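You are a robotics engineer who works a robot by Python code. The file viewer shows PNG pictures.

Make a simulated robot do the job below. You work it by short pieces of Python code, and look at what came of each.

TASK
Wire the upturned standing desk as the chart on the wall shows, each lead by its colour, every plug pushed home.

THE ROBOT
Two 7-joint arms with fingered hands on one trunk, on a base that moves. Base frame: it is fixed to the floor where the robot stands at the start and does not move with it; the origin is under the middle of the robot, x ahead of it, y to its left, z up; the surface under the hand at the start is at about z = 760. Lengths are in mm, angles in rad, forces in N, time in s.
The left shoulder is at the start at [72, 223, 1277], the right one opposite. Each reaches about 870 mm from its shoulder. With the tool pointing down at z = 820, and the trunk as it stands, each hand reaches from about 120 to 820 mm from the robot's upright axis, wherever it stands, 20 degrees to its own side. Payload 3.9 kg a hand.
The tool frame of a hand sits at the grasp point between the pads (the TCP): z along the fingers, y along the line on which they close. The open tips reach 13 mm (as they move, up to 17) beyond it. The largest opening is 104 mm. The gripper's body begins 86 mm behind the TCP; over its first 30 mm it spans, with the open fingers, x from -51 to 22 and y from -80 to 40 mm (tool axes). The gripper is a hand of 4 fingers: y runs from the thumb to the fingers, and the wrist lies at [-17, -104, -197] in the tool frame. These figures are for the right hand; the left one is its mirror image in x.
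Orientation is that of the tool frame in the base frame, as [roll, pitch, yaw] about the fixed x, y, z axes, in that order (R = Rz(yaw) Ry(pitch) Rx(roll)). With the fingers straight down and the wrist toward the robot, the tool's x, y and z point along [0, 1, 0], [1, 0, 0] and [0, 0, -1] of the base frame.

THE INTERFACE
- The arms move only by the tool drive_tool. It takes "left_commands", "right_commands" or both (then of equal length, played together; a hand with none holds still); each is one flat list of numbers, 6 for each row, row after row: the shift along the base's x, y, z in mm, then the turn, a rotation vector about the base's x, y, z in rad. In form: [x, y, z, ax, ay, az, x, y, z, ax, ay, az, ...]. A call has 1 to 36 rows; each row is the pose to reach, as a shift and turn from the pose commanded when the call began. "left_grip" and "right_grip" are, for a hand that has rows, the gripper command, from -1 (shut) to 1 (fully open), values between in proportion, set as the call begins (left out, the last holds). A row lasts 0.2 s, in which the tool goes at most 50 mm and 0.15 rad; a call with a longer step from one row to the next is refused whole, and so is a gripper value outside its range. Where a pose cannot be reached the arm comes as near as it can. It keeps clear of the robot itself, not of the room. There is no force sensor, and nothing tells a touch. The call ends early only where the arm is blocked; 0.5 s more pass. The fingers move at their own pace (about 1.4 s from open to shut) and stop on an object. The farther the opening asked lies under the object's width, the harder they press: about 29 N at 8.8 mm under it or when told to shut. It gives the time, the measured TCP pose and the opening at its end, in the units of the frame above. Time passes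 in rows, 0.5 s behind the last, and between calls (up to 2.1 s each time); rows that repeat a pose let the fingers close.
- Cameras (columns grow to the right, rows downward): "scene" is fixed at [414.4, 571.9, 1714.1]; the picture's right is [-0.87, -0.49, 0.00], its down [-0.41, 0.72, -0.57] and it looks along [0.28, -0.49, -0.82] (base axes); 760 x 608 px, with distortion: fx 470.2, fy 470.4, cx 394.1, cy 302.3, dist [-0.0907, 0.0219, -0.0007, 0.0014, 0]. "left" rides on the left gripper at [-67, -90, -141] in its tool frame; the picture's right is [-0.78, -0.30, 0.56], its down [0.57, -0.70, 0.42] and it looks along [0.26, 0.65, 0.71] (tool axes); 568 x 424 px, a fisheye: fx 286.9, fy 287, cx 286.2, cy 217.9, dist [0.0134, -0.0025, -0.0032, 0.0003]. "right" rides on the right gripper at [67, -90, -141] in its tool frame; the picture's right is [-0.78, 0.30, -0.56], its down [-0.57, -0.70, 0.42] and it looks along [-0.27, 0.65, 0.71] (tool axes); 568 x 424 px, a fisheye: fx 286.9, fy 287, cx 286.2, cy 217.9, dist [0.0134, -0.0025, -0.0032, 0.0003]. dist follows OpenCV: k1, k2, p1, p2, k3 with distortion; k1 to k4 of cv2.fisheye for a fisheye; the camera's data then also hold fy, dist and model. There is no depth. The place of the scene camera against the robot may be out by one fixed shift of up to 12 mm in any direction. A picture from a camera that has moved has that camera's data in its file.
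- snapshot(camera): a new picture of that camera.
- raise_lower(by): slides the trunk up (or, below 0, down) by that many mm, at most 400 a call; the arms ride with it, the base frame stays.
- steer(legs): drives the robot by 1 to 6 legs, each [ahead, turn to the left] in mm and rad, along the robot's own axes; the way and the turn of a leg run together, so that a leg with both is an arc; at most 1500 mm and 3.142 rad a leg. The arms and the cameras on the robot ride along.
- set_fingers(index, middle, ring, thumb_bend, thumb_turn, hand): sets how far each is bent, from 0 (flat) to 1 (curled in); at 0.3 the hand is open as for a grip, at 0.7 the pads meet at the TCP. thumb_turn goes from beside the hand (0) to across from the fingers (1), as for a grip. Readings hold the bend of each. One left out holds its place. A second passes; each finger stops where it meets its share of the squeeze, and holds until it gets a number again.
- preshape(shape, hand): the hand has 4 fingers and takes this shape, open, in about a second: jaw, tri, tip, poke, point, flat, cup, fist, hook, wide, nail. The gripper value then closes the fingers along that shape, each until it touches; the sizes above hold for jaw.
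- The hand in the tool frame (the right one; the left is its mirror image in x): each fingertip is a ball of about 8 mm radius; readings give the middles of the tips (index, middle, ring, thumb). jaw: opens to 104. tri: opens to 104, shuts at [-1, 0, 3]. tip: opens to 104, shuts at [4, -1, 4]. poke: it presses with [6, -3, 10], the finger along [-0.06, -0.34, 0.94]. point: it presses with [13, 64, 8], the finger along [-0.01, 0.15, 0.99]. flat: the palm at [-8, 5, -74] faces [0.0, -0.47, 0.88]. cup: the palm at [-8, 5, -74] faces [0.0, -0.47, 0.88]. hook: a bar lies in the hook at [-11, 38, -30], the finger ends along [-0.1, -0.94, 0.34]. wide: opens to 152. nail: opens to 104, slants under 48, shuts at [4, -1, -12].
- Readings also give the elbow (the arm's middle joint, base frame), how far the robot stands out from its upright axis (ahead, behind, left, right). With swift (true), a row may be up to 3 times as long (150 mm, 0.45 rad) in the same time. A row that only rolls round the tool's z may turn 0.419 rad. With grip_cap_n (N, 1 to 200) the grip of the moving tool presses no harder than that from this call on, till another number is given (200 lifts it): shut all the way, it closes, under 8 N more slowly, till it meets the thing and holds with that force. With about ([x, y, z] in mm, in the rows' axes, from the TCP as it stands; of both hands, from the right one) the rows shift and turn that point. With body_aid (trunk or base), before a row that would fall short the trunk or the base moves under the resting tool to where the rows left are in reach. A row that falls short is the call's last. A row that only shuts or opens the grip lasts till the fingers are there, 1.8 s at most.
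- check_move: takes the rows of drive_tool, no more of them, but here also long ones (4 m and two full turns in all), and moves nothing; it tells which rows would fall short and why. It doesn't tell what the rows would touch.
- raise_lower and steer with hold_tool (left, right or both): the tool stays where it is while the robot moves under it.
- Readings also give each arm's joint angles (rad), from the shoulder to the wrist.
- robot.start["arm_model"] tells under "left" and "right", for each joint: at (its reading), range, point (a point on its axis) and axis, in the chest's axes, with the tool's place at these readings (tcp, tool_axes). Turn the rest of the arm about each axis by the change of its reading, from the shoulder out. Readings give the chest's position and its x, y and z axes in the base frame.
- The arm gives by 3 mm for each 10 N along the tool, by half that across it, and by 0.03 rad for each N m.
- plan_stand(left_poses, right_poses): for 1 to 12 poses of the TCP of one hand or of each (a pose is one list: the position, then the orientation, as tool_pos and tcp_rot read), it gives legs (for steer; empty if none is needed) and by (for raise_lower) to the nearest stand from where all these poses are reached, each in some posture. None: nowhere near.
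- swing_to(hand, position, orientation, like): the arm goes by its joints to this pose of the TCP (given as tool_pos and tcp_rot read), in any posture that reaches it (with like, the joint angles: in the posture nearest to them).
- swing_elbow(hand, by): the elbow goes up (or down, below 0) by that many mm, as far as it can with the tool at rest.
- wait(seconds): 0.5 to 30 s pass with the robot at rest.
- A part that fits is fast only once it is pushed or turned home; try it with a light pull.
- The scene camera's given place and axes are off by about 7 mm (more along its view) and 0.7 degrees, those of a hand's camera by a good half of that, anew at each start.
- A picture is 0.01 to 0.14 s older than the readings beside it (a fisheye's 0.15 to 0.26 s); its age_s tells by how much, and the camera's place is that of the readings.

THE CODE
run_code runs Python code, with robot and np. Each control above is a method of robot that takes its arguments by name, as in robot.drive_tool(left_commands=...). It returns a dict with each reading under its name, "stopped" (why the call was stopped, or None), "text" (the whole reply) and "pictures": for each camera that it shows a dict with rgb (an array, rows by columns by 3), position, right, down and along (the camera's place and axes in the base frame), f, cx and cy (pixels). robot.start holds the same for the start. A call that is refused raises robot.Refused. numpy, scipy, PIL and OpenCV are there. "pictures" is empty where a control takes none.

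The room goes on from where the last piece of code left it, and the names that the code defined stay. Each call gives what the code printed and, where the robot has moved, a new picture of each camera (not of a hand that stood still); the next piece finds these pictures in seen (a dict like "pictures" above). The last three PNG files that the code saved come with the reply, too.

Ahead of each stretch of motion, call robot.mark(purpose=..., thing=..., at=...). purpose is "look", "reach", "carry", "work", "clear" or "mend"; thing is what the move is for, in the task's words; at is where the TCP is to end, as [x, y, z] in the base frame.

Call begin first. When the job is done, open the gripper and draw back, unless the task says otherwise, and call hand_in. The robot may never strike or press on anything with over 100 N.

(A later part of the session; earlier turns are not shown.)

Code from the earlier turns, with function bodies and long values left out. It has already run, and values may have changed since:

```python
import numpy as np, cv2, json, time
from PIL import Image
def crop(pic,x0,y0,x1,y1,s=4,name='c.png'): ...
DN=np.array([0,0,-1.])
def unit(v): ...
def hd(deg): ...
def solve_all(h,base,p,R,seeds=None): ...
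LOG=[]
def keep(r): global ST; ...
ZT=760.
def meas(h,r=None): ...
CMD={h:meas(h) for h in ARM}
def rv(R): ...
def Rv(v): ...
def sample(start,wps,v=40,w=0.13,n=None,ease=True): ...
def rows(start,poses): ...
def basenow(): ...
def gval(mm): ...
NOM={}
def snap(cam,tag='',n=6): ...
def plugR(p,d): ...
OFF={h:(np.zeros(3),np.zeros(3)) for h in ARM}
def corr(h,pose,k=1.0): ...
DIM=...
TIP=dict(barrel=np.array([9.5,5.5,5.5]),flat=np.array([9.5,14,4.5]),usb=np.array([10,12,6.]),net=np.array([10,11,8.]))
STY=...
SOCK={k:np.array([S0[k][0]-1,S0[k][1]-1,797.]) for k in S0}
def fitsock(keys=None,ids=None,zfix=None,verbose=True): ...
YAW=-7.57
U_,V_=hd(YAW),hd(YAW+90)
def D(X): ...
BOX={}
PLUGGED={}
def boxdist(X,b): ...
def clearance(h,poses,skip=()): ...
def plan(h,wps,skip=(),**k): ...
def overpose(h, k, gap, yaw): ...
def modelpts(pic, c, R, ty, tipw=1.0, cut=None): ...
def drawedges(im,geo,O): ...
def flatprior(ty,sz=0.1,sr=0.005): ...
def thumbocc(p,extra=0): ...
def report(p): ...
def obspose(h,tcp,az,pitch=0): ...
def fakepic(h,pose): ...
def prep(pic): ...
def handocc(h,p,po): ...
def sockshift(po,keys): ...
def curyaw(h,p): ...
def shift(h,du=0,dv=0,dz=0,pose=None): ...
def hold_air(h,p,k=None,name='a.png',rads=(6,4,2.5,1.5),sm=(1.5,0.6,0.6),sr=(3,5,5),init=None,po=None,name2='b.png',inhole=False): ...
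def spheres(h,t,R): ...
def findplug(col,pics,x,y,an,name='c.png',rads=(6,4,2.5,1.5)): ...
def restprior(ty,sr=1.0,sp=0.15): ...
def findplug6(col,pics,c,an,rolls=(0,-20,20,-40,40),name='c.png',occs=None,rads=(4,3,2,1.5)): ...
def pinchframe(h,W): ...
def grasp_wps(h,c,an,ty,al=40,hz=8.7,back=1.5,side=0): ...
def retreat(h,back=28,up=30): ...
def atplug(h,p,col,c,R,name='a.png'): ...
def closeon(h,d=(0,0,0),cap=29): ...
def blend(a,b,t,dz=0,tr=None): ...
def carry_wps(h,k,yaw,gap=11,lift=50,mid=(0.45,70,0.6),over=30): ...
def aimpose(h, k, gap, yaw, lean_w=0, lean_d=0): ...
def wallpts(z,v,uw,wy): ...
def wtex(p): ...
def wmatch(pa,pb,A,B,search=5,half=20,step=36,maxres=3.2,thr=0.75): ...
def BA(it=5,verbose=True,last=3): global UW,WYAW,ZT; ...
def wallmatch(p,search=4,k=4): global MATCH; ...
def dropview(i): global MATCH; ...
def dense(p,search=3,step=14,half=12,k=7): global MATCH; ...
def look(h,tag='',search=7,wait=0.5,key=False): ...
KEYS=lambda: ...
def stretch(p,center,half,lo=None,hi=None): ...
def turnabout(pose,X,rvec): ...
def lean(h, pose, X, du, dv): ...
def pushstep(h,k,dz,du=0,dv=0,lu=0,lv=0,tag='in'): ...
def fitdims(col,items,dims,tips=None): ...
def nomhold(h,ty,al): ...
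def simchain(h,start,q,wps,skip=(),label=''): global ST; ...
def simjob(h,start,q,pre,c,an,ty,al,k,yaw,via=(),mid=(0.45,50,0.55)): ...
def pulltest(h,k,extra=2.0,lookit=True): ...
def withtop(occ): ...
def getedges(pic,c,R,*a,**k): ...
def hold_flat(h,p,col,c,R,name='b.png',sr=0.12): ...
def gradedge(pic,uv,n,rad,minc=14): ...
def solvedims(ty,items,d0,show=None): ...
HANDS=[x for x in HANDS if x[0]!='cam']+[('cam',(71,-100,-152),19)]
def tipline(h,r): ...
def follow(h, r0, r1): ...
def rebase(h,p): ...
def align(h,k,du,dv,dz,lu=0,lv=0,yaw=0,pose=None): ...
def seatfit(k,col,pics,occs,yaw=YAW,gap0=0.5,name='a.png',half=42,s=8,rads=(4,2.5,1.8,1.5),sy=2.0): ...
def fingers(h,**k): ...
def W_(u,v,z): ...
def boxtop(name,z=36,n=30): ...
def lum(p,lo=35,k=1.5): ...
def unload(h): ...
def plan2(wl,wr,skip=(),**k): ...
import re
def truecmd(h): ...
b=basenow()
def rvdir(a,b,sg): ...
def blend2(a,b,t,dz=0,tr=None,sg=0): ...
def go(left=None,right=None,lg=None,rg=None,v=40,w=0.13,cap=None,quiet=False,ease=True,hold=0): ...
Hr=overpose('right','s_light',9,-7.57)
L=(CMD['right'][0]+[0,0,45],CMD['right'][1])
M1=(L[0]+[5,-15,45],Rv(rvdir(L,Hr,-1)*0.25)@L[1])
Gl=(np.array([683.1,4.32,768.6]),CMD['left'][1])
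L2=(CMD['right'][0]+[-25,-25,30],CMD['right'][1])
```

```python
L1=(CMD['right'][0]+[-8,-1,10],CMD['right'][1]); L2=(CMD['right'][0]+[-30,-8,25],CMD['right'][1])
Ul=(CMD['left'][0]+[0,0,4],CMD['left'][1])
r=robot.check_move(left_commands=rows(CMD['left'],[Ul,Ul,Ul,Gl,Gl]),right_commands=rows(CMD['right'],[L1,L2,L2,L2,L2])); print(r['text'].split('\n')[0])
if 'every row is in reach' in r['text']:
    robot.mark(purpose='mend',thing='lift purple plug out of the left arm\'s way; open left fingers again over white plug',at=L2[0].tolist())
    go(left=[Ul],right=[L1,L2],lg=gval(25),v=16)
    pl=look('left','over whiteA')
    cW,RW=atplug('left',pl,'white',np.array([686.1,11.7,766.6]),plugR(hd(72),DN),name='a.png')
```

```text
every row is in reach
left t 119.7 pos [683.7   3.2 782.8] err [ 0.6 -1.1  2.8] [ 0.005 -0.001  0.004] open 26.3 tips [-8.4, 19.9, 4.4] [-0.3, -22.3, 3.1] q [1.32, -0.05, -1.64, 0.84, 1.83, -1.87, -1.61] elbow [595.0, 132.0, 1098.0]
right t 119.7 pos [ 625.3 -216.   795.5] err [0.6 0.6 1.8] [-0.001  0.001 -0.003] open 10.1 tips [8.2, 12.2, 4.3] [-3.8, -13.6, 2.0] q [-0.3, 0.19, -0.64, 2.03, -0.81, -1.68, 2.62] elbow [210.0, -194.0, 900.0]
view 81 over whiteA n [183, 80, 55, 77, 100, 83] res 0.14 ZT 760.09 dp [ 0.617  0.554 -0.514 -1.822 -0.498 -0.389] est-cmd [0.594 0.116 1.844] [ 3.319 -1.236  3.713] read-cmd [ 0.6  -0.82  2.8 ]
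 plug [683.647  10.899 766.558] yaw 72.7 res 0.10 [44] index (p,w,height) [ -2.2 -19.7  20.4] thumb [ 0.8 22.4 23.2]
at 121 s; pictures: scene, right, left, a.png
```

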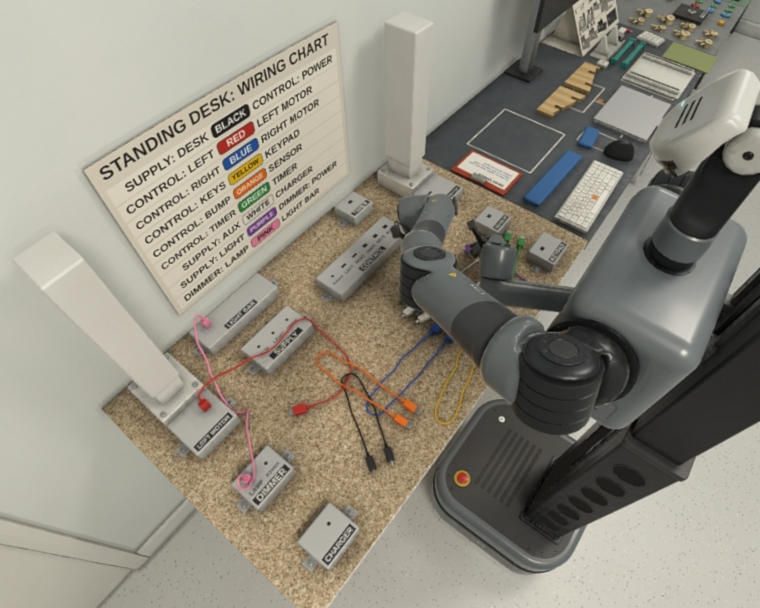

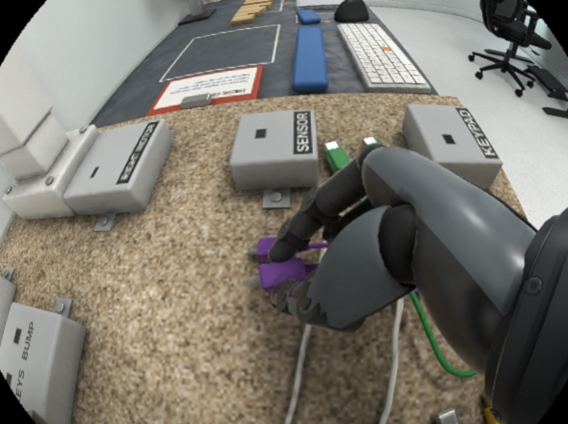

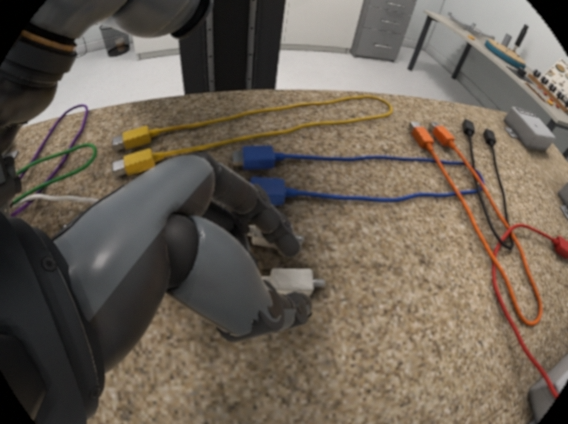

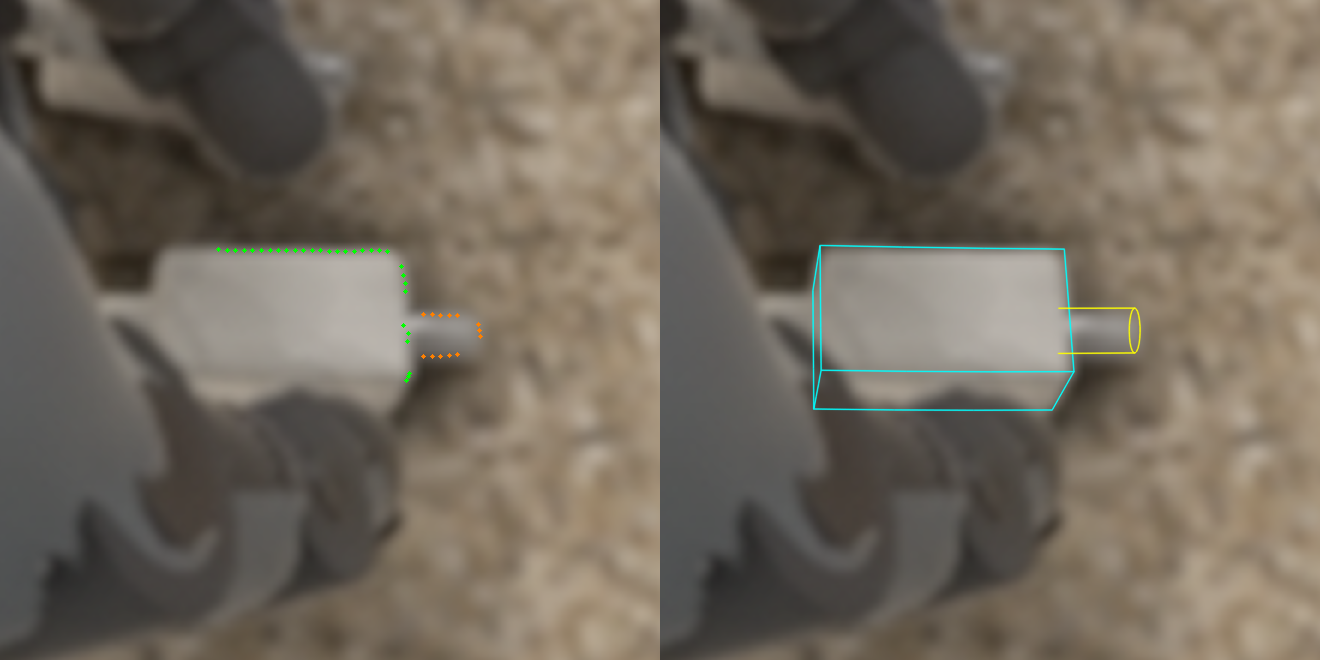

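```python
aW=np.degrees(np.arctan2(RW[1,0],RW[0,0]))
Gl=corr('left',grasp_wps('left',cW,aW,'barrel',al=40,hz=9.5)[1]); print(Gl[0]-CMD['left'][0])
robot.mark(purpose='reach',thing='white plug',at=Gl[0].tolist())
r=go(left=[Gl],v=7)
if not r['bad']:
    go(left=[Gl],lg=-1.0,cap=25,hold=2)
    pl=look('left','closed whiteA')
    cW,RW=hold_flat('left',pl,'white',cW,plugR(hd(aW),DN),name='a.png',sr=0.04)
```

```text
[ -2.395  -0.119 -12.202]
left t 121.6 pos [680.7   6.  770.1] err [-0.   1.8  2.3] [ 0.004  0.004 -0.001] open 26.1 tips [-7.4, 18.9, 4.2] [0.1, -21.5, 2.6] q [1.29, -0.07, -1.61, 0.81, 1.78, -1.88, -1.63] elbow [591.0, 136.0, 1088.0]
left t 123.5 pos [681.6   5.4 771.9] err [0.9 1.2 4.1] [ 0.008 -0.005  0.005] open 4.7 tips [-7.8, 9.8, 5.1] [1.3, -14.5, 3.1] q [1.29, -0.06, -1.61, 0.82, 1.78, -1.87, -1.62] elbow [588.0, 132.0, 1084.0]
view 82 closed whiteA n [168, 70, 56, 95, 77, 81] res 0.13 ZT 760.09 dp [ 0.624  0.138  0.016 -1.723 -0.045 -1.36 ] est-cmd [1.372 1.423 4.368] [ 6.471 -5.369  2.267] read-cmd [0.895 1.199 4.102]
in hand [-1.297 -0.668  8.286] tips in plug frame [ -0.994 -11.685  -4.948] [-0.609 14.331 -4.385]
 flat fit [683.929  11.805 766.766] yaw 68.0 tilt [-0.368  0.854] res 0.12 [33] sd rot [2.  1.5 0.9]
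at 124 s; pictures: scene, left, a.png
```

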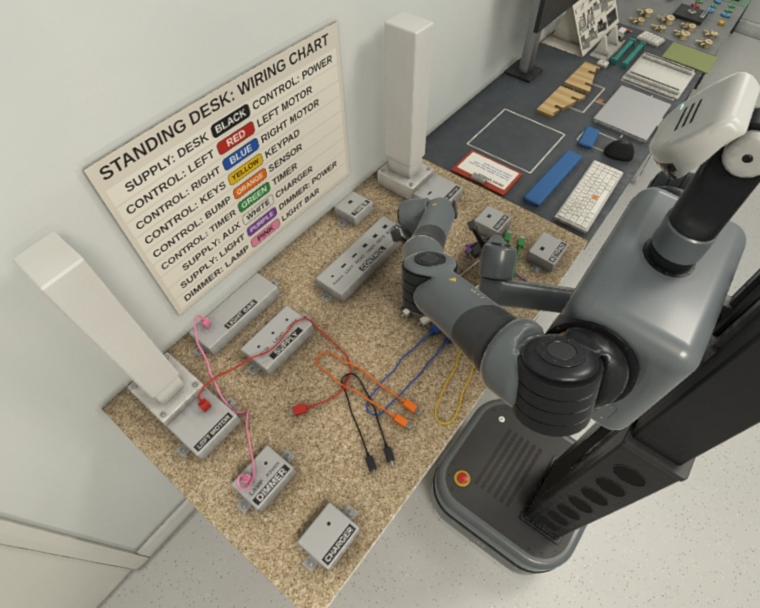

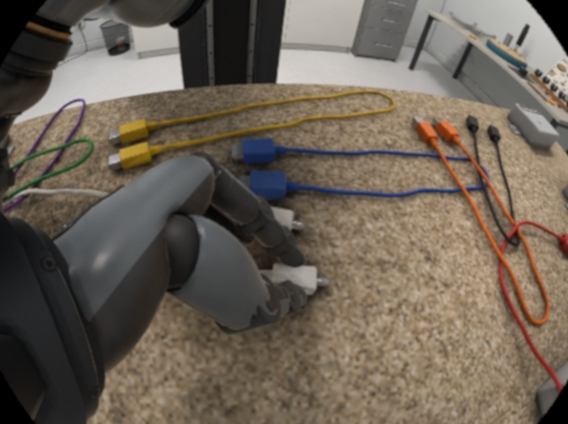

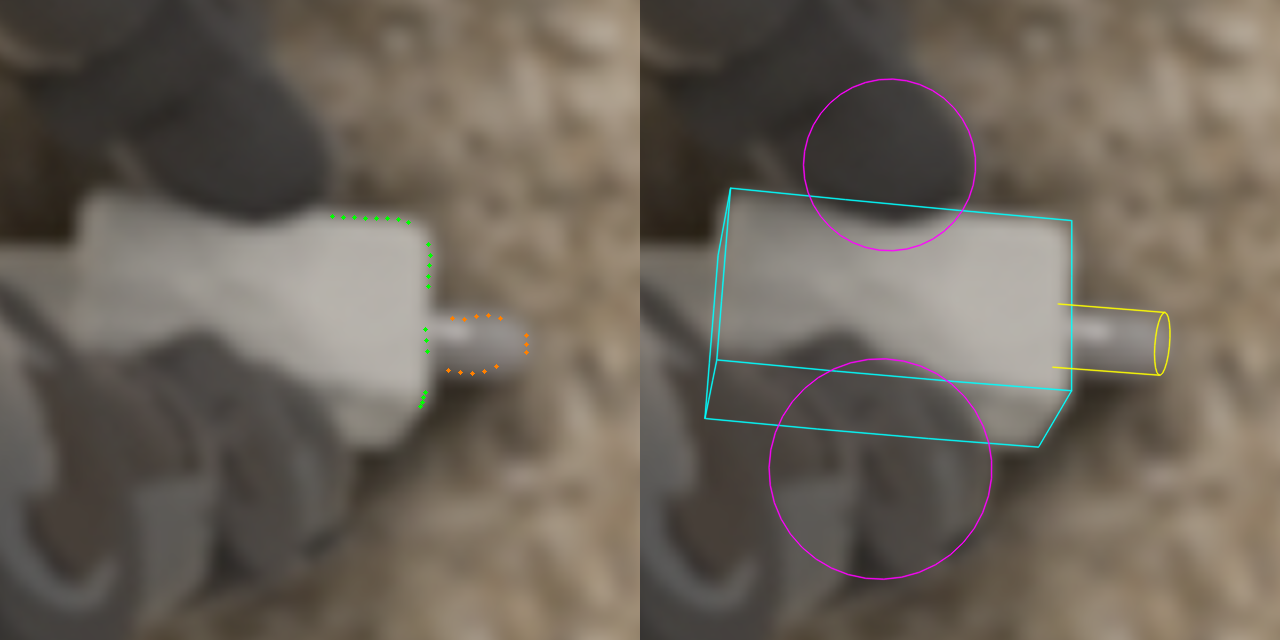

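```python
def finalclear(h,k,yaw,also=()):
    sv=dict(PLUGGED)
    for a in also: PLUGGED[a]='x'
    H=overpose(h,k,-9,yaw); s=np.array([1 if h=='right' else -1,1,1]); out={}
    for kk in PLUGGED:
        d=D(SOCK[kk]); w=DIM[STY[kk]]; bx=(d[0]-w[2]/2,d[0]+w[2]/2,d[1]-w[1]/2,d[1]+w[1]/2,36+w[0]+3); bc=(d[0]-3,d[0]+3,d[1]-3,d[1]+3,36+w[0]+30)
        for nm,c_,r_ in HANDS+[('idx',(8,12,4),7.5),('thumb',(0,-14,2),9)]:
            X=H[0]+H[1]@(np.array(c_)*s); out[nm+'|'+kk]=round(boxdist(X,bx)-r_,1); out[nm+'|cord '+kk]=round(boxdist(X,bc)-r_,1)
    for kk,bx in BOX.items():
        for nm,c_,r_ in HANDS: out[nm+'|'+kk]=round(boxdist(H[0]+H[1]@(np.array(c_)*s),bx)-r_,1)
    PLUGGED.clear(); PLUGGED.update(sv)
    S=solve_all(h,basenow(),*H); cam=H[0]+H[1]@NOM[h][0]
    print(h,k,yaw,[(a,float(b)) for a,b in sorted(out.items(),key=lambda t:t[1])[:4]],'cam',D(cam).round(),round(cam[2]-ZT-36),'| ik',[(round(float(m),2),q.round(2).tolist()) for m,q in S[:1]])
for yaw in (-7.6,-20,-35): finalclear('left','s_aux',yaw,['s_light'])
for yaw in (-7.6,5,20): finalclear('right','s_light',yaw,['s_aux'])
```

```text
left s_aux -7.6 [('idxDIP|s_light', 4.8), ('idxDIP|cord s_light', 10.4), ('thumbIP|supply', 14.1), ('idx|s_light', 16.4)] cam [708. 475.] 36 | ik [(1.12, [0.19, 0.72, -0.22, 1.18, -1.0, 0.77, 0.72])]
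left s_aux -20 [('idxDIP|s_light', 11.3), ('thumbIP|supply', 16.2), ('idxDIP|cord s_light', 16.9), ('idx|s_light', 18.0)] cam [728. 510.] 36 | ik [(1.07, [0.49, 1.06, -0.95, 1.11, -0.16, 0.83, 0.29])]
left s_aux -35 [('thumbIP|supply', 18.3), ('idxDIP|s_light', 19.4), ('idx|s_light', 20.9), ('idxDIP|supply', 21.7)] cam [761. 544.] 36 | ik [(0.78, [0.9, 1.02, -1.65, 0.81, 0.26, 1.21, 0.08])]
right s_light -7.6 [('idxDIP|s_aux', 5.1), ('thumbIP|supply', 6.8), ('idxDIP|cord s_aux', 10.6), ('idxPIP|cord s_aux', 15.6)] cam [704. 285.] 21 | ik [(0.34, [1.0, -0.06, -1.42, 0.66, -1.05, -0.35, 1.5])]
right s_light 5 [('thumbIP|supply', 6.8), ('idxDIP|s_aux', 10.9), ('idxDIP|cord s_aux', 16.5), ('idx|s_aux', 18.5)] cam [723. 249.] 21 | ik [(0.42, [1.23, 0.02, -1.66, 0.62, -1.75, -0.25, 2.51])]
right s_light 20 [('thumbIP|supply', 6.8), ('idxDIP|s_aux', 18.4), ('thumbbase|supply', 20.2), ('idxDIP|supply', 20.6)] cam [756. 213.] 21 | ik [(0.38, [0.98, -0.02, -1.35, 0.66, 0.19, 0.3, 0.02])]
at 124 s; pictures: none, as the robot has not moved
```

```python
def padrows(PS):
    n=max(len(x) for x in PS.values()); return {h:list(x)+[x[-1]]*(n-len(x)) for h,x in PS.items()},n
def test(PS,skip=()):
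    PS,n=padrows(PS); kw={}
    idx=list(range(n)) if n<=36 else np.unique(np.round(np.linspace(0,n-1,36)).astype(int))
    for h in PS: print(h); clearance(h,PS[h],skip); kw[h+'_commands']=rows(CMD[h],[PS[h][i] for i in idx])
    r=robot.check_move(**kw); ok='every row is in reach' in r['text']; print(' ',n,'rows;',r['text'].split('\n')[0] if ok else r['text']); return ok
def play(PS,lg=None,rg=None,cap=None):
    PS,n=padrows(PS)
    for i in range(0,n,36):
        kw={h+'_commands':rows(CMD[h],PS[h][i:i+36]) for h in PS}
        if lg is not None: kw['left_grip']=lg
        if rg is not None: kw['right_grip']=rg
        if cap is not None: kw['grip_cap_n']=cap
        r=keep(robot.drive_tool(**kw))
        for h in PS: CMD[h]=PS[h][i:i+36][-1]
        extra=[l for l in r['text'].split('\n') if l.split(':')[0] not in r and l.strip()]
        if extra: print('NOTE',extra)
        r['bad']=bool(r['stopped']) or any(np.linalg.norm(meas(h)[0]-CMD[h][0])>6 for h in PS)
        if r['bad']: print('BAD',r['stopped']); break
    for h in PS:
        p,R=meas(h); print(h,'t',r['time'],'pos',p,'err',(p-CMD[h][0]).round(1),rv(R@CMD[h][1].T),'open',r[h+'_opening'],'tips',r[h+'_fingertips'][0],r[h+'_fingertips'][3],'q',np.round(r[h+'_joint angles'],2).tolist(),'elbow',np.round(r[h+'_elbow']).tolist())
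    return r
Hl=overpose('left','s_aux',70,-22); Hl=shift('left',-14,90,0,Hl); Ll=(CMD['left'][0]+[0,0,45],CMD['left'][1])
print('left turn',np.degrees(rvdir(Ll,Hl,0))@Ll[1])
wl=[Ll,blend2(Ll,Hl,0.5,55,0.55),Hl]
Hr=overpose('right','s_light',8,-5); Lr=(CMD['right'][0]+[5,0,45],CMD['right'][1]); Hr1=(Hr[0]+[0,0,35],Hr[1])
wr=[Lr,blend2(Lr,Hr1,0.2,55,0.33,-1),blend2(Lr,Hr1,0.55,60,0.67,-1),Hr1,Hr]
PS={'left':sample(CMD['left'],wl,v=42,w=0.14),'right':[CMD['right']]*6+sample(CMD['right'],wr,v=42,w=0.14)}
test(PS)
```

```text
left turn [-19.665  75.642 -89.985]
left
 clear: [('ringPIP', (25.2, 'desk', 0)), ('idxDIP', (32.3, 'desk', 0)), ('midPIP', (35.0, 'desk', 0)), ('thumbIP', (44.2, 'desk', 0)), ('idxPIP', (45.5, 'desk', 0))]
 ik: maxerr 0.0 0.000 minmargin 0.13 qend [ 0.331  0.775  0.209  1.269  1.84  -1.369 -2.07 ] elbow [ 477.  455. 1001.]
right
 clear: [('thumbIP', (23.8, 'supply', 30)), ('ringPIP', (27.0, 'desk', 0)), ('idxDIP', (34.4, 'desk', 5)), ('midPIP', (37.0, 'desk', 5)), ('thumbbase', (37.1, 'supply', 30))]
 ik: maxerr 0.0 0.000 minmargin 0.32 qend [ 0.863 -0.076 -1.112  0.726 -1.173 -0.216  1.231] elbow [ 509. -118.  997.]
  31 rows; every row is in reach
at 124 s; pictures: scene
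```

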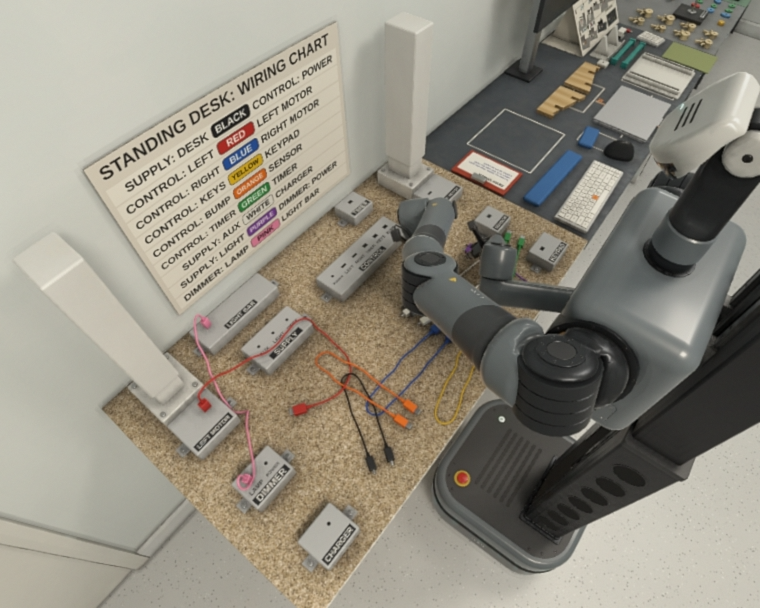

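```python
robot.mark(purpose='carry',thing='purple plug to SUPPLY: LIGHT, white plug toward SUPPLY: AUX',at=Hr[0].tolist())
r=play(PS)
po=look('left','observe s_light',key=True); p=look('right','over s_light',wait=0)
fitsock(['s_light','s_aux'],ids=KEYS(),zfix=36,verbose=False)
c,R=hold_air('right',p,'s_light',po=sockshift(po,['s_desk','s_aux']),sr=(5,12,8),sm=(2,1,1))
```

```text
left t 130.7 pos [914.4 374.3 897.6] err [0.3 0.3 2.2] [-0.003 -0.001 -0.003] open 5.4 tips [-7.8, 9.8, 5.1] [1.2, -14.7, 3.2] q [0.51, 1.25, -0.55, 1.17, 2.64, -1.07, -2.37] elbow [489.0, 513.0, 1112.0]
right t 130.7 pos [911.  234.3 831.6] err [0.8 0.1 0.8] [ 0.002 -0.001  0.001] open 7.7 tips [7.7, 10.4, 4.0] [-2.0, -12.3, 2.2] q [0.99, -0.01, -1.36, 0.73, -1.07, -0.3, 1.44] elbow [530.0, -129.0, 1024.0]
view 83 observe s_light n [48, 24, 23, 43, 44, 22] res 0.19 ZT 760.11 dp [ 0.494 -0.089 -0.726  1.167  1.947 -0.711] est-cmd [0.612 0.168 1.227] [-1.713  2.3   -3.273] read-cmd [0.266 0.304 2.23 ]
view 84 over s_light n [64, 86, 84, 30, 40, 64, 8, 8, 8] res 0.14 ZT 760.14 dp [ 0.148 -0.269 -0.274  0.559 -1.076 -0.839] est-cmd [ 1.011 -0.691  0.888] [ 2.134 -2.311  1.292] read-cmd [0.812 0.073 0.948]
 socket residuals in observer [[-0.21, -0.34]]
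 own res 0.21 [59] turn in hand [-0.6 11.8  8.8] slip [ 0.7   1.24 -0.07] sd tip [0.09 0.27 0.62] sd rot [1.6 1.6 0.8]
    tip-socket: u -4.59 v 2.65 up 7.35 gap under body 16.35 lean u -12.0 v 8.2 deg yaw-desk 4.2
 two res 0.29 [60, 17] turn in hand [ 0.1 10.3  9. ] slip [ 0.8   0.34 -1.95] sd tip [0.07 0.18 0.38] sd rot [1.7 1.2 0.6]
    tip-socket: u -2.11 v 3.72 up 7.26 gap under body 16.26 lean u -10.4 v 8.6 deg yaw-desk 3.4
at 131 s; pictures: scene, right, left, b.png, a.png
```

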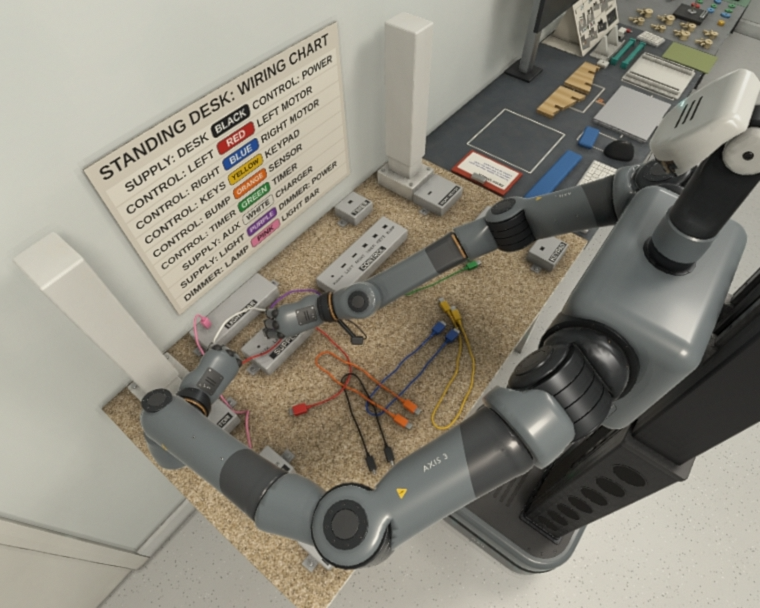

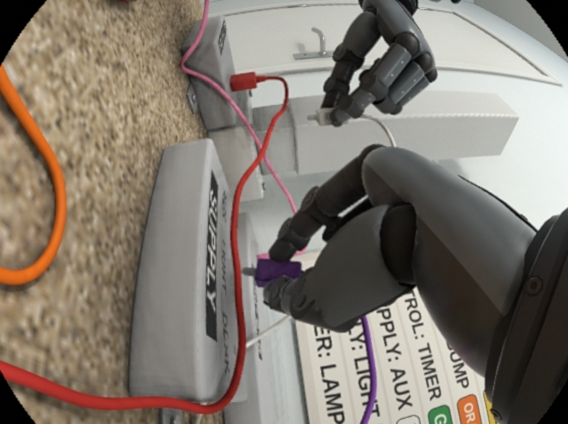

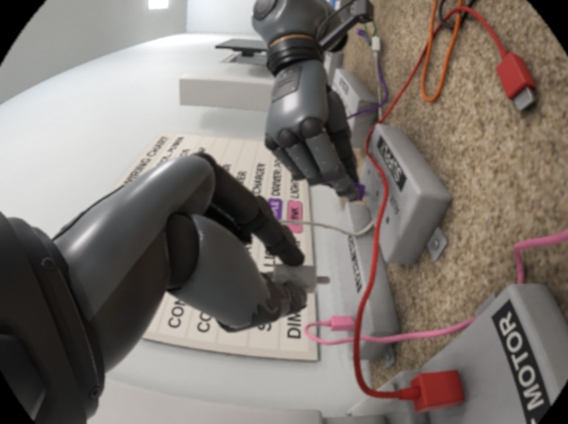

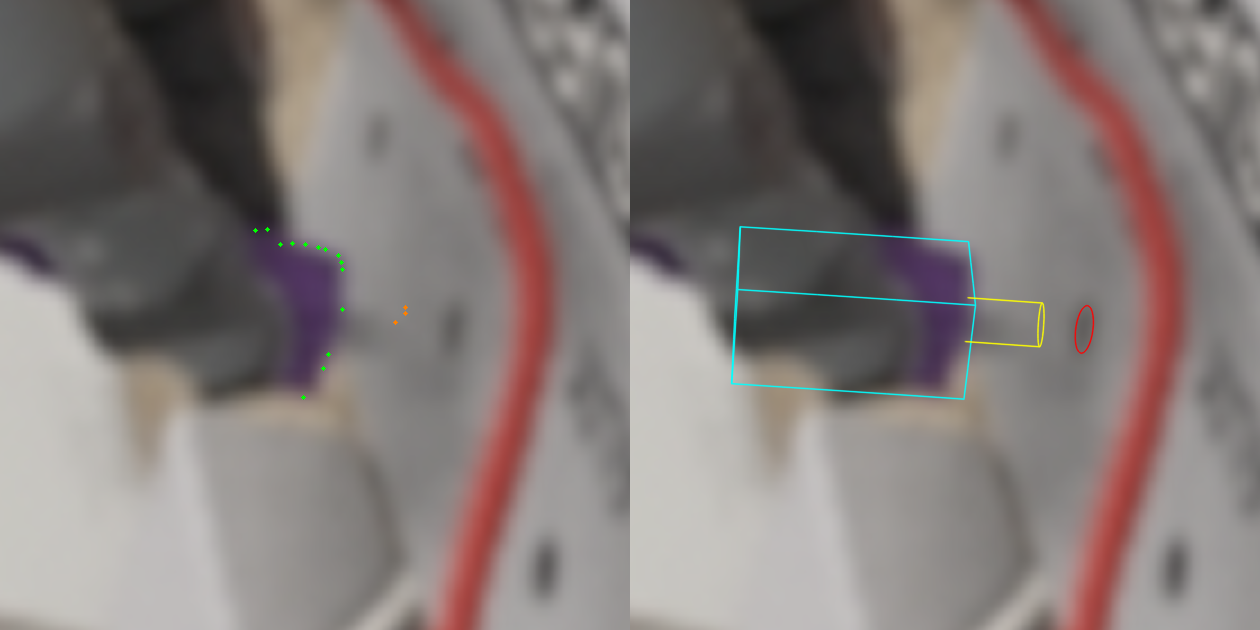

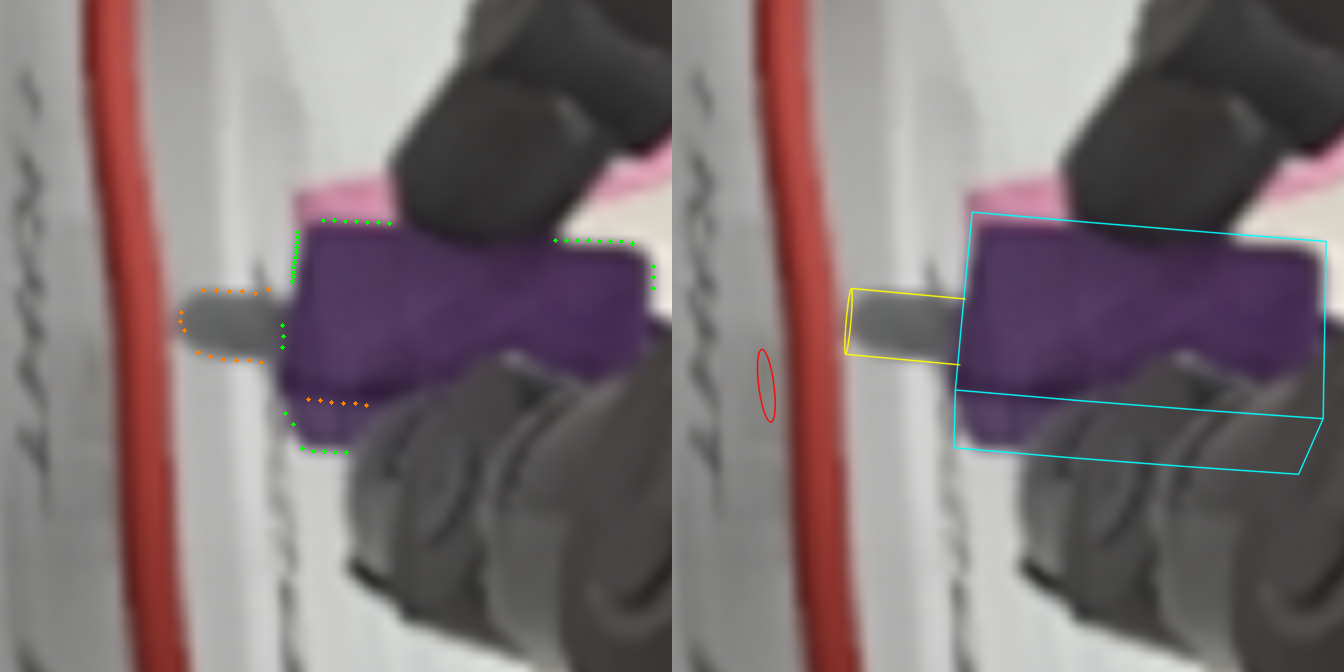

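```python
sc=snap('scene','x'); crop(sc,170,200,570,480,4,'a.png')
Image.fromarray(po['rgb']).resize((1420,1060),Image.LANCZOS).save('b.png')
```

```text
at 131 s; pictures: a.png, b.png
```

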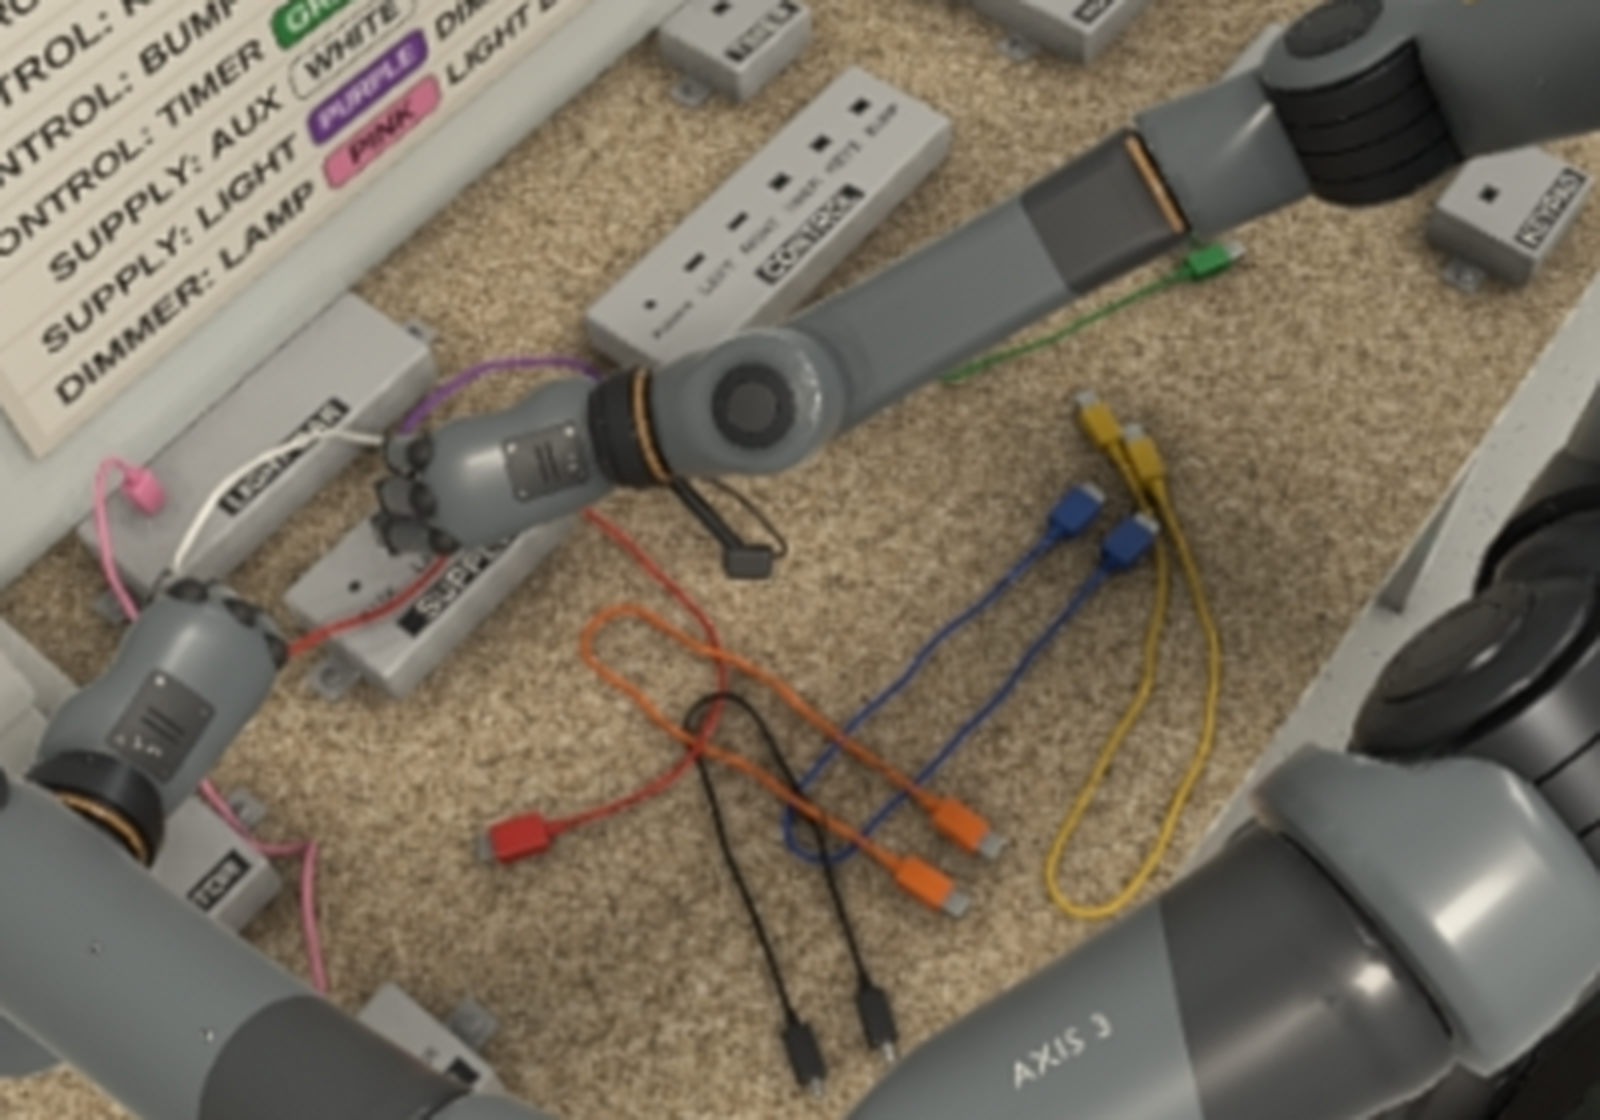

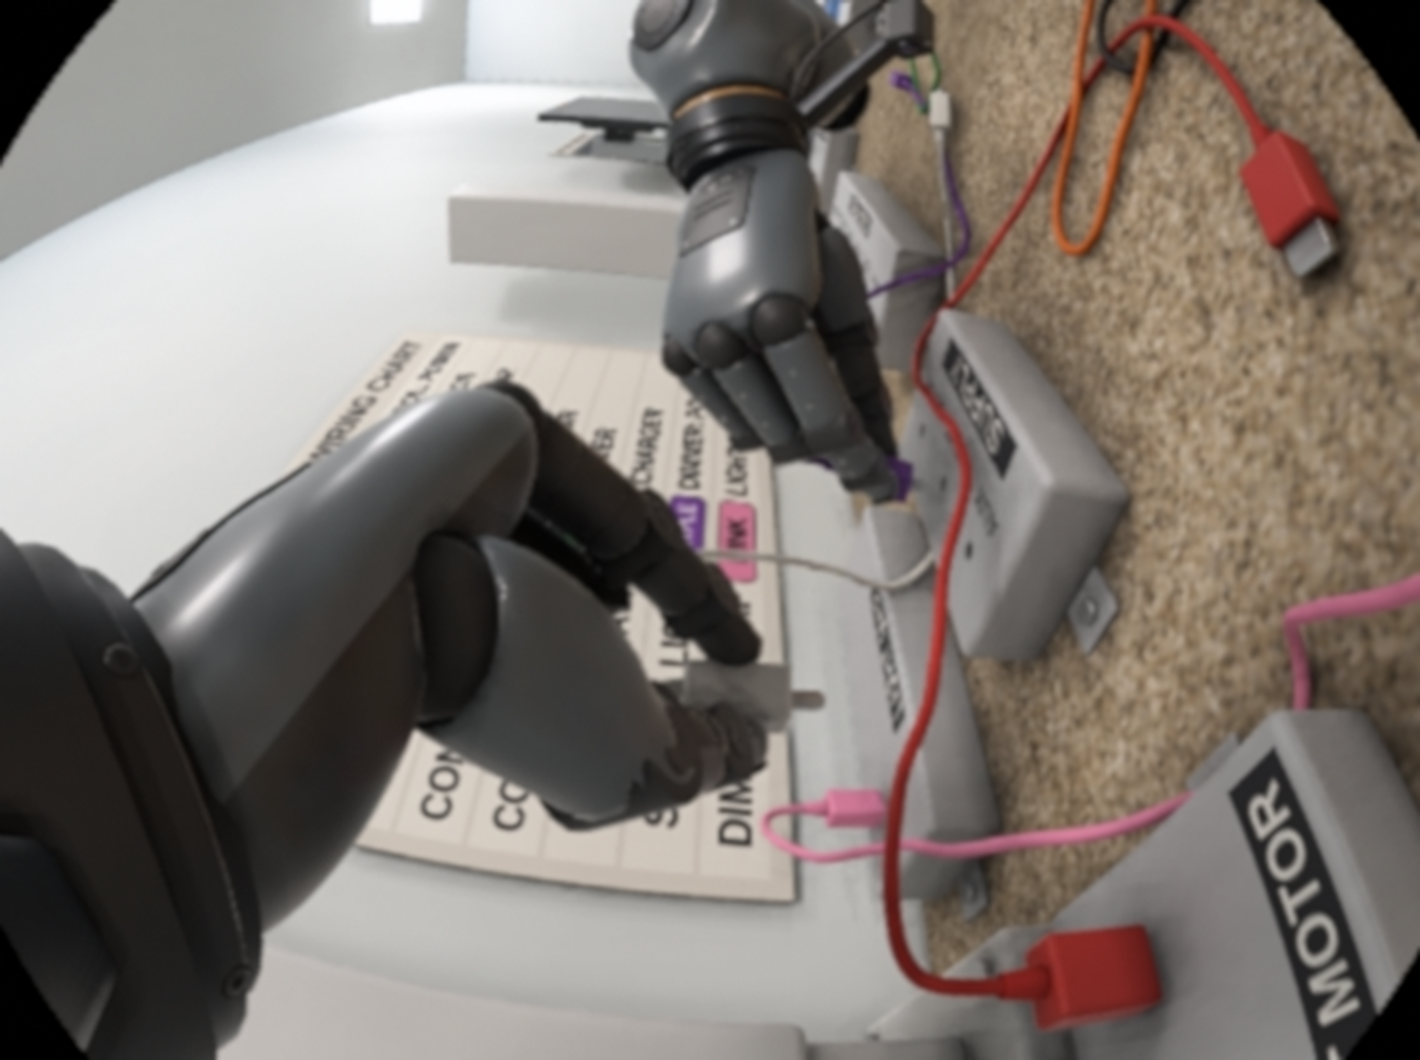

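```python
h='right'; k='s_light'; rebase(h,p)
def tiperr(c,R,k):
    ty=STY[k]; e=c+R[:,0]*(DIM[ty][0]/2+TIP[ty][0])-SOCK[k]
    return np.array([e@U_,e@V_,e[2]]),np.degrees([R[:,0]@U_,R[:,0]@V_]),np.degrees(np.arctan2(R[1,2],R[0,2]))-YAW
def steer_to(h,k,c,R,gap,lean_to=(0,0),yaw_to=None,gain=1.0):
    # turn about the metal end, then shift it to 'gap' over the hole
    e,ln,yw=tiperr(c,R,k); X=SOCK[k]+e[0]*U_+e[1]*V_+[0,0,e[2]]-OFF[h][0]
    A=lean(h,CMD[h],X,lean_to[0]-ln[0],lean_to[1]-ln[1])
    if yaw_to is not None: A=turnabout(A,X,np.radians([0,0,yaw_to-yw]))
    return shift(h,-e[0]*gain,-e[1]*gain,gap-e[2],A)
A=steer_to(h,k,c,R,2.5,(-2.5,0)); plan(h,[A],v=5,w=0.07); clearance(h,[shift(h,0,0,-12,A)]); print('cam over box',(A[0]+A[1]@NOM[h][0])[2]-ZT-36)
robot.mark(purpose='carry',thing='purple plug over SUPPLY: LIGHT',at=A[0].tolist())
go(right=[A],v=5,w=0.07)
p=look(h,'at s_light'); po=snapobs=None
def observe(ho,ref):
    # a new picture of the resting hand, with the pose found for it before
    q=snap(ho,'observe'); 
    for kk in ('position','right','down','along'): q[kk]=ref[kk]
    return q
ref=LOG[83]; po=observe('left',ref)
print(np.array(ST['left_tool_pos'])-ref['r']['left_tool_pos'])
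c,R=hold_air(h,p,k,po=sockshift(po,['s_desk','s_aux']),sr=(4,6,5),sm=(1.5,1,1))
```

```text
pinch in plug frame [ 0.313 -0.646 -5.767]
 clear: [('thumbIP', (21.0, 'supply', 2)), ('idxDIP', (27.4, 'supply', 2)), ('thumbbase', (31.8, 'supply', 2)), ('cam', (38.0, 'desk', 2)), ('idxPIP', (39.6, 'supply', 2))]
 ik: maxerr 0.0 0.000 minmargin 0.34 qend [ 0.99  -0.057 -1.419  0.707 -0.978 -0.384  1.195] elbow [ 526. -115. 1022.]
  3 rows; every row is in reach
 clear: [('thumbIP', (9.0, 'supply', 0)), ('idxDIP', (15.4, 'supply', 0)), ('thumbbase', (20.6, 'supply', 0)), ('cam', (26.0, 'desk', 0)), ('idxPIP', (27.6, 'supply', 0))]
 ik: maxerr 0.0 0.000 minmargin 0.32 qend [ 0.993 -0.082 -1.434  0.639 -1.071 -0.372  1.309] elbow [ 525. -108. 1022.]
cam over box 21.52963920419586
right t 132.3 pos [909.  235.  826.6] err [0.6 0.  0.4] [0.001 0.002 0.001] open 10.3 tips [8.9, 12.6, 4.3] [-3.1, -13.5, 3.2] q [1.03, -0.05, -1.49, 0.71, -0.92, -0.4, 1.23] elbow [533.0, -116.0, 1028.0]
view 86 at s_light n [54, 75, 66, 23, 11, 58, 8, 10, 11, 9] res 0.16 ZT 760.14 dp [-0.073  0.185  0.025  1.346 -1.419 -0.64 ] est-cmd [1.274 0.333 0.543] [1.604 2.133 2.058] read-cmd [ 0.75  -0.295  0.417]
[0.  0.1 0. ]
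 socket residuals in observer [[-0.23, -0.45]]
 own res 0.20 [52] turn in hand [ 0.6 -5.5 -6.7] slip [-1.2   0.19  1.65] sd tip [0.06 0.29 0.64] sd rot [1.5 1.  0.6]
    tip-socket: u 2.27 v -2.00 up 4.07 gap under body 13.07 lean u 2.9 v -6.4 deg yaw-desk 2.1
 two res 0.13 [50, 7] turn in hand [-0.1 -9.4 -5. ] slip [-1.26  0.47  2.22] sd tip [0.06 0.15 0.24] sd rot [1.3 1.  0.6]
    tip-socket: u 3.28 v -1.48 up 4.32 gap under body 13.32 lean u 6.8 v -4.6 deg yaw-desk 2.9
at 133 s; pictures: scene, right, b.png, a.png
```

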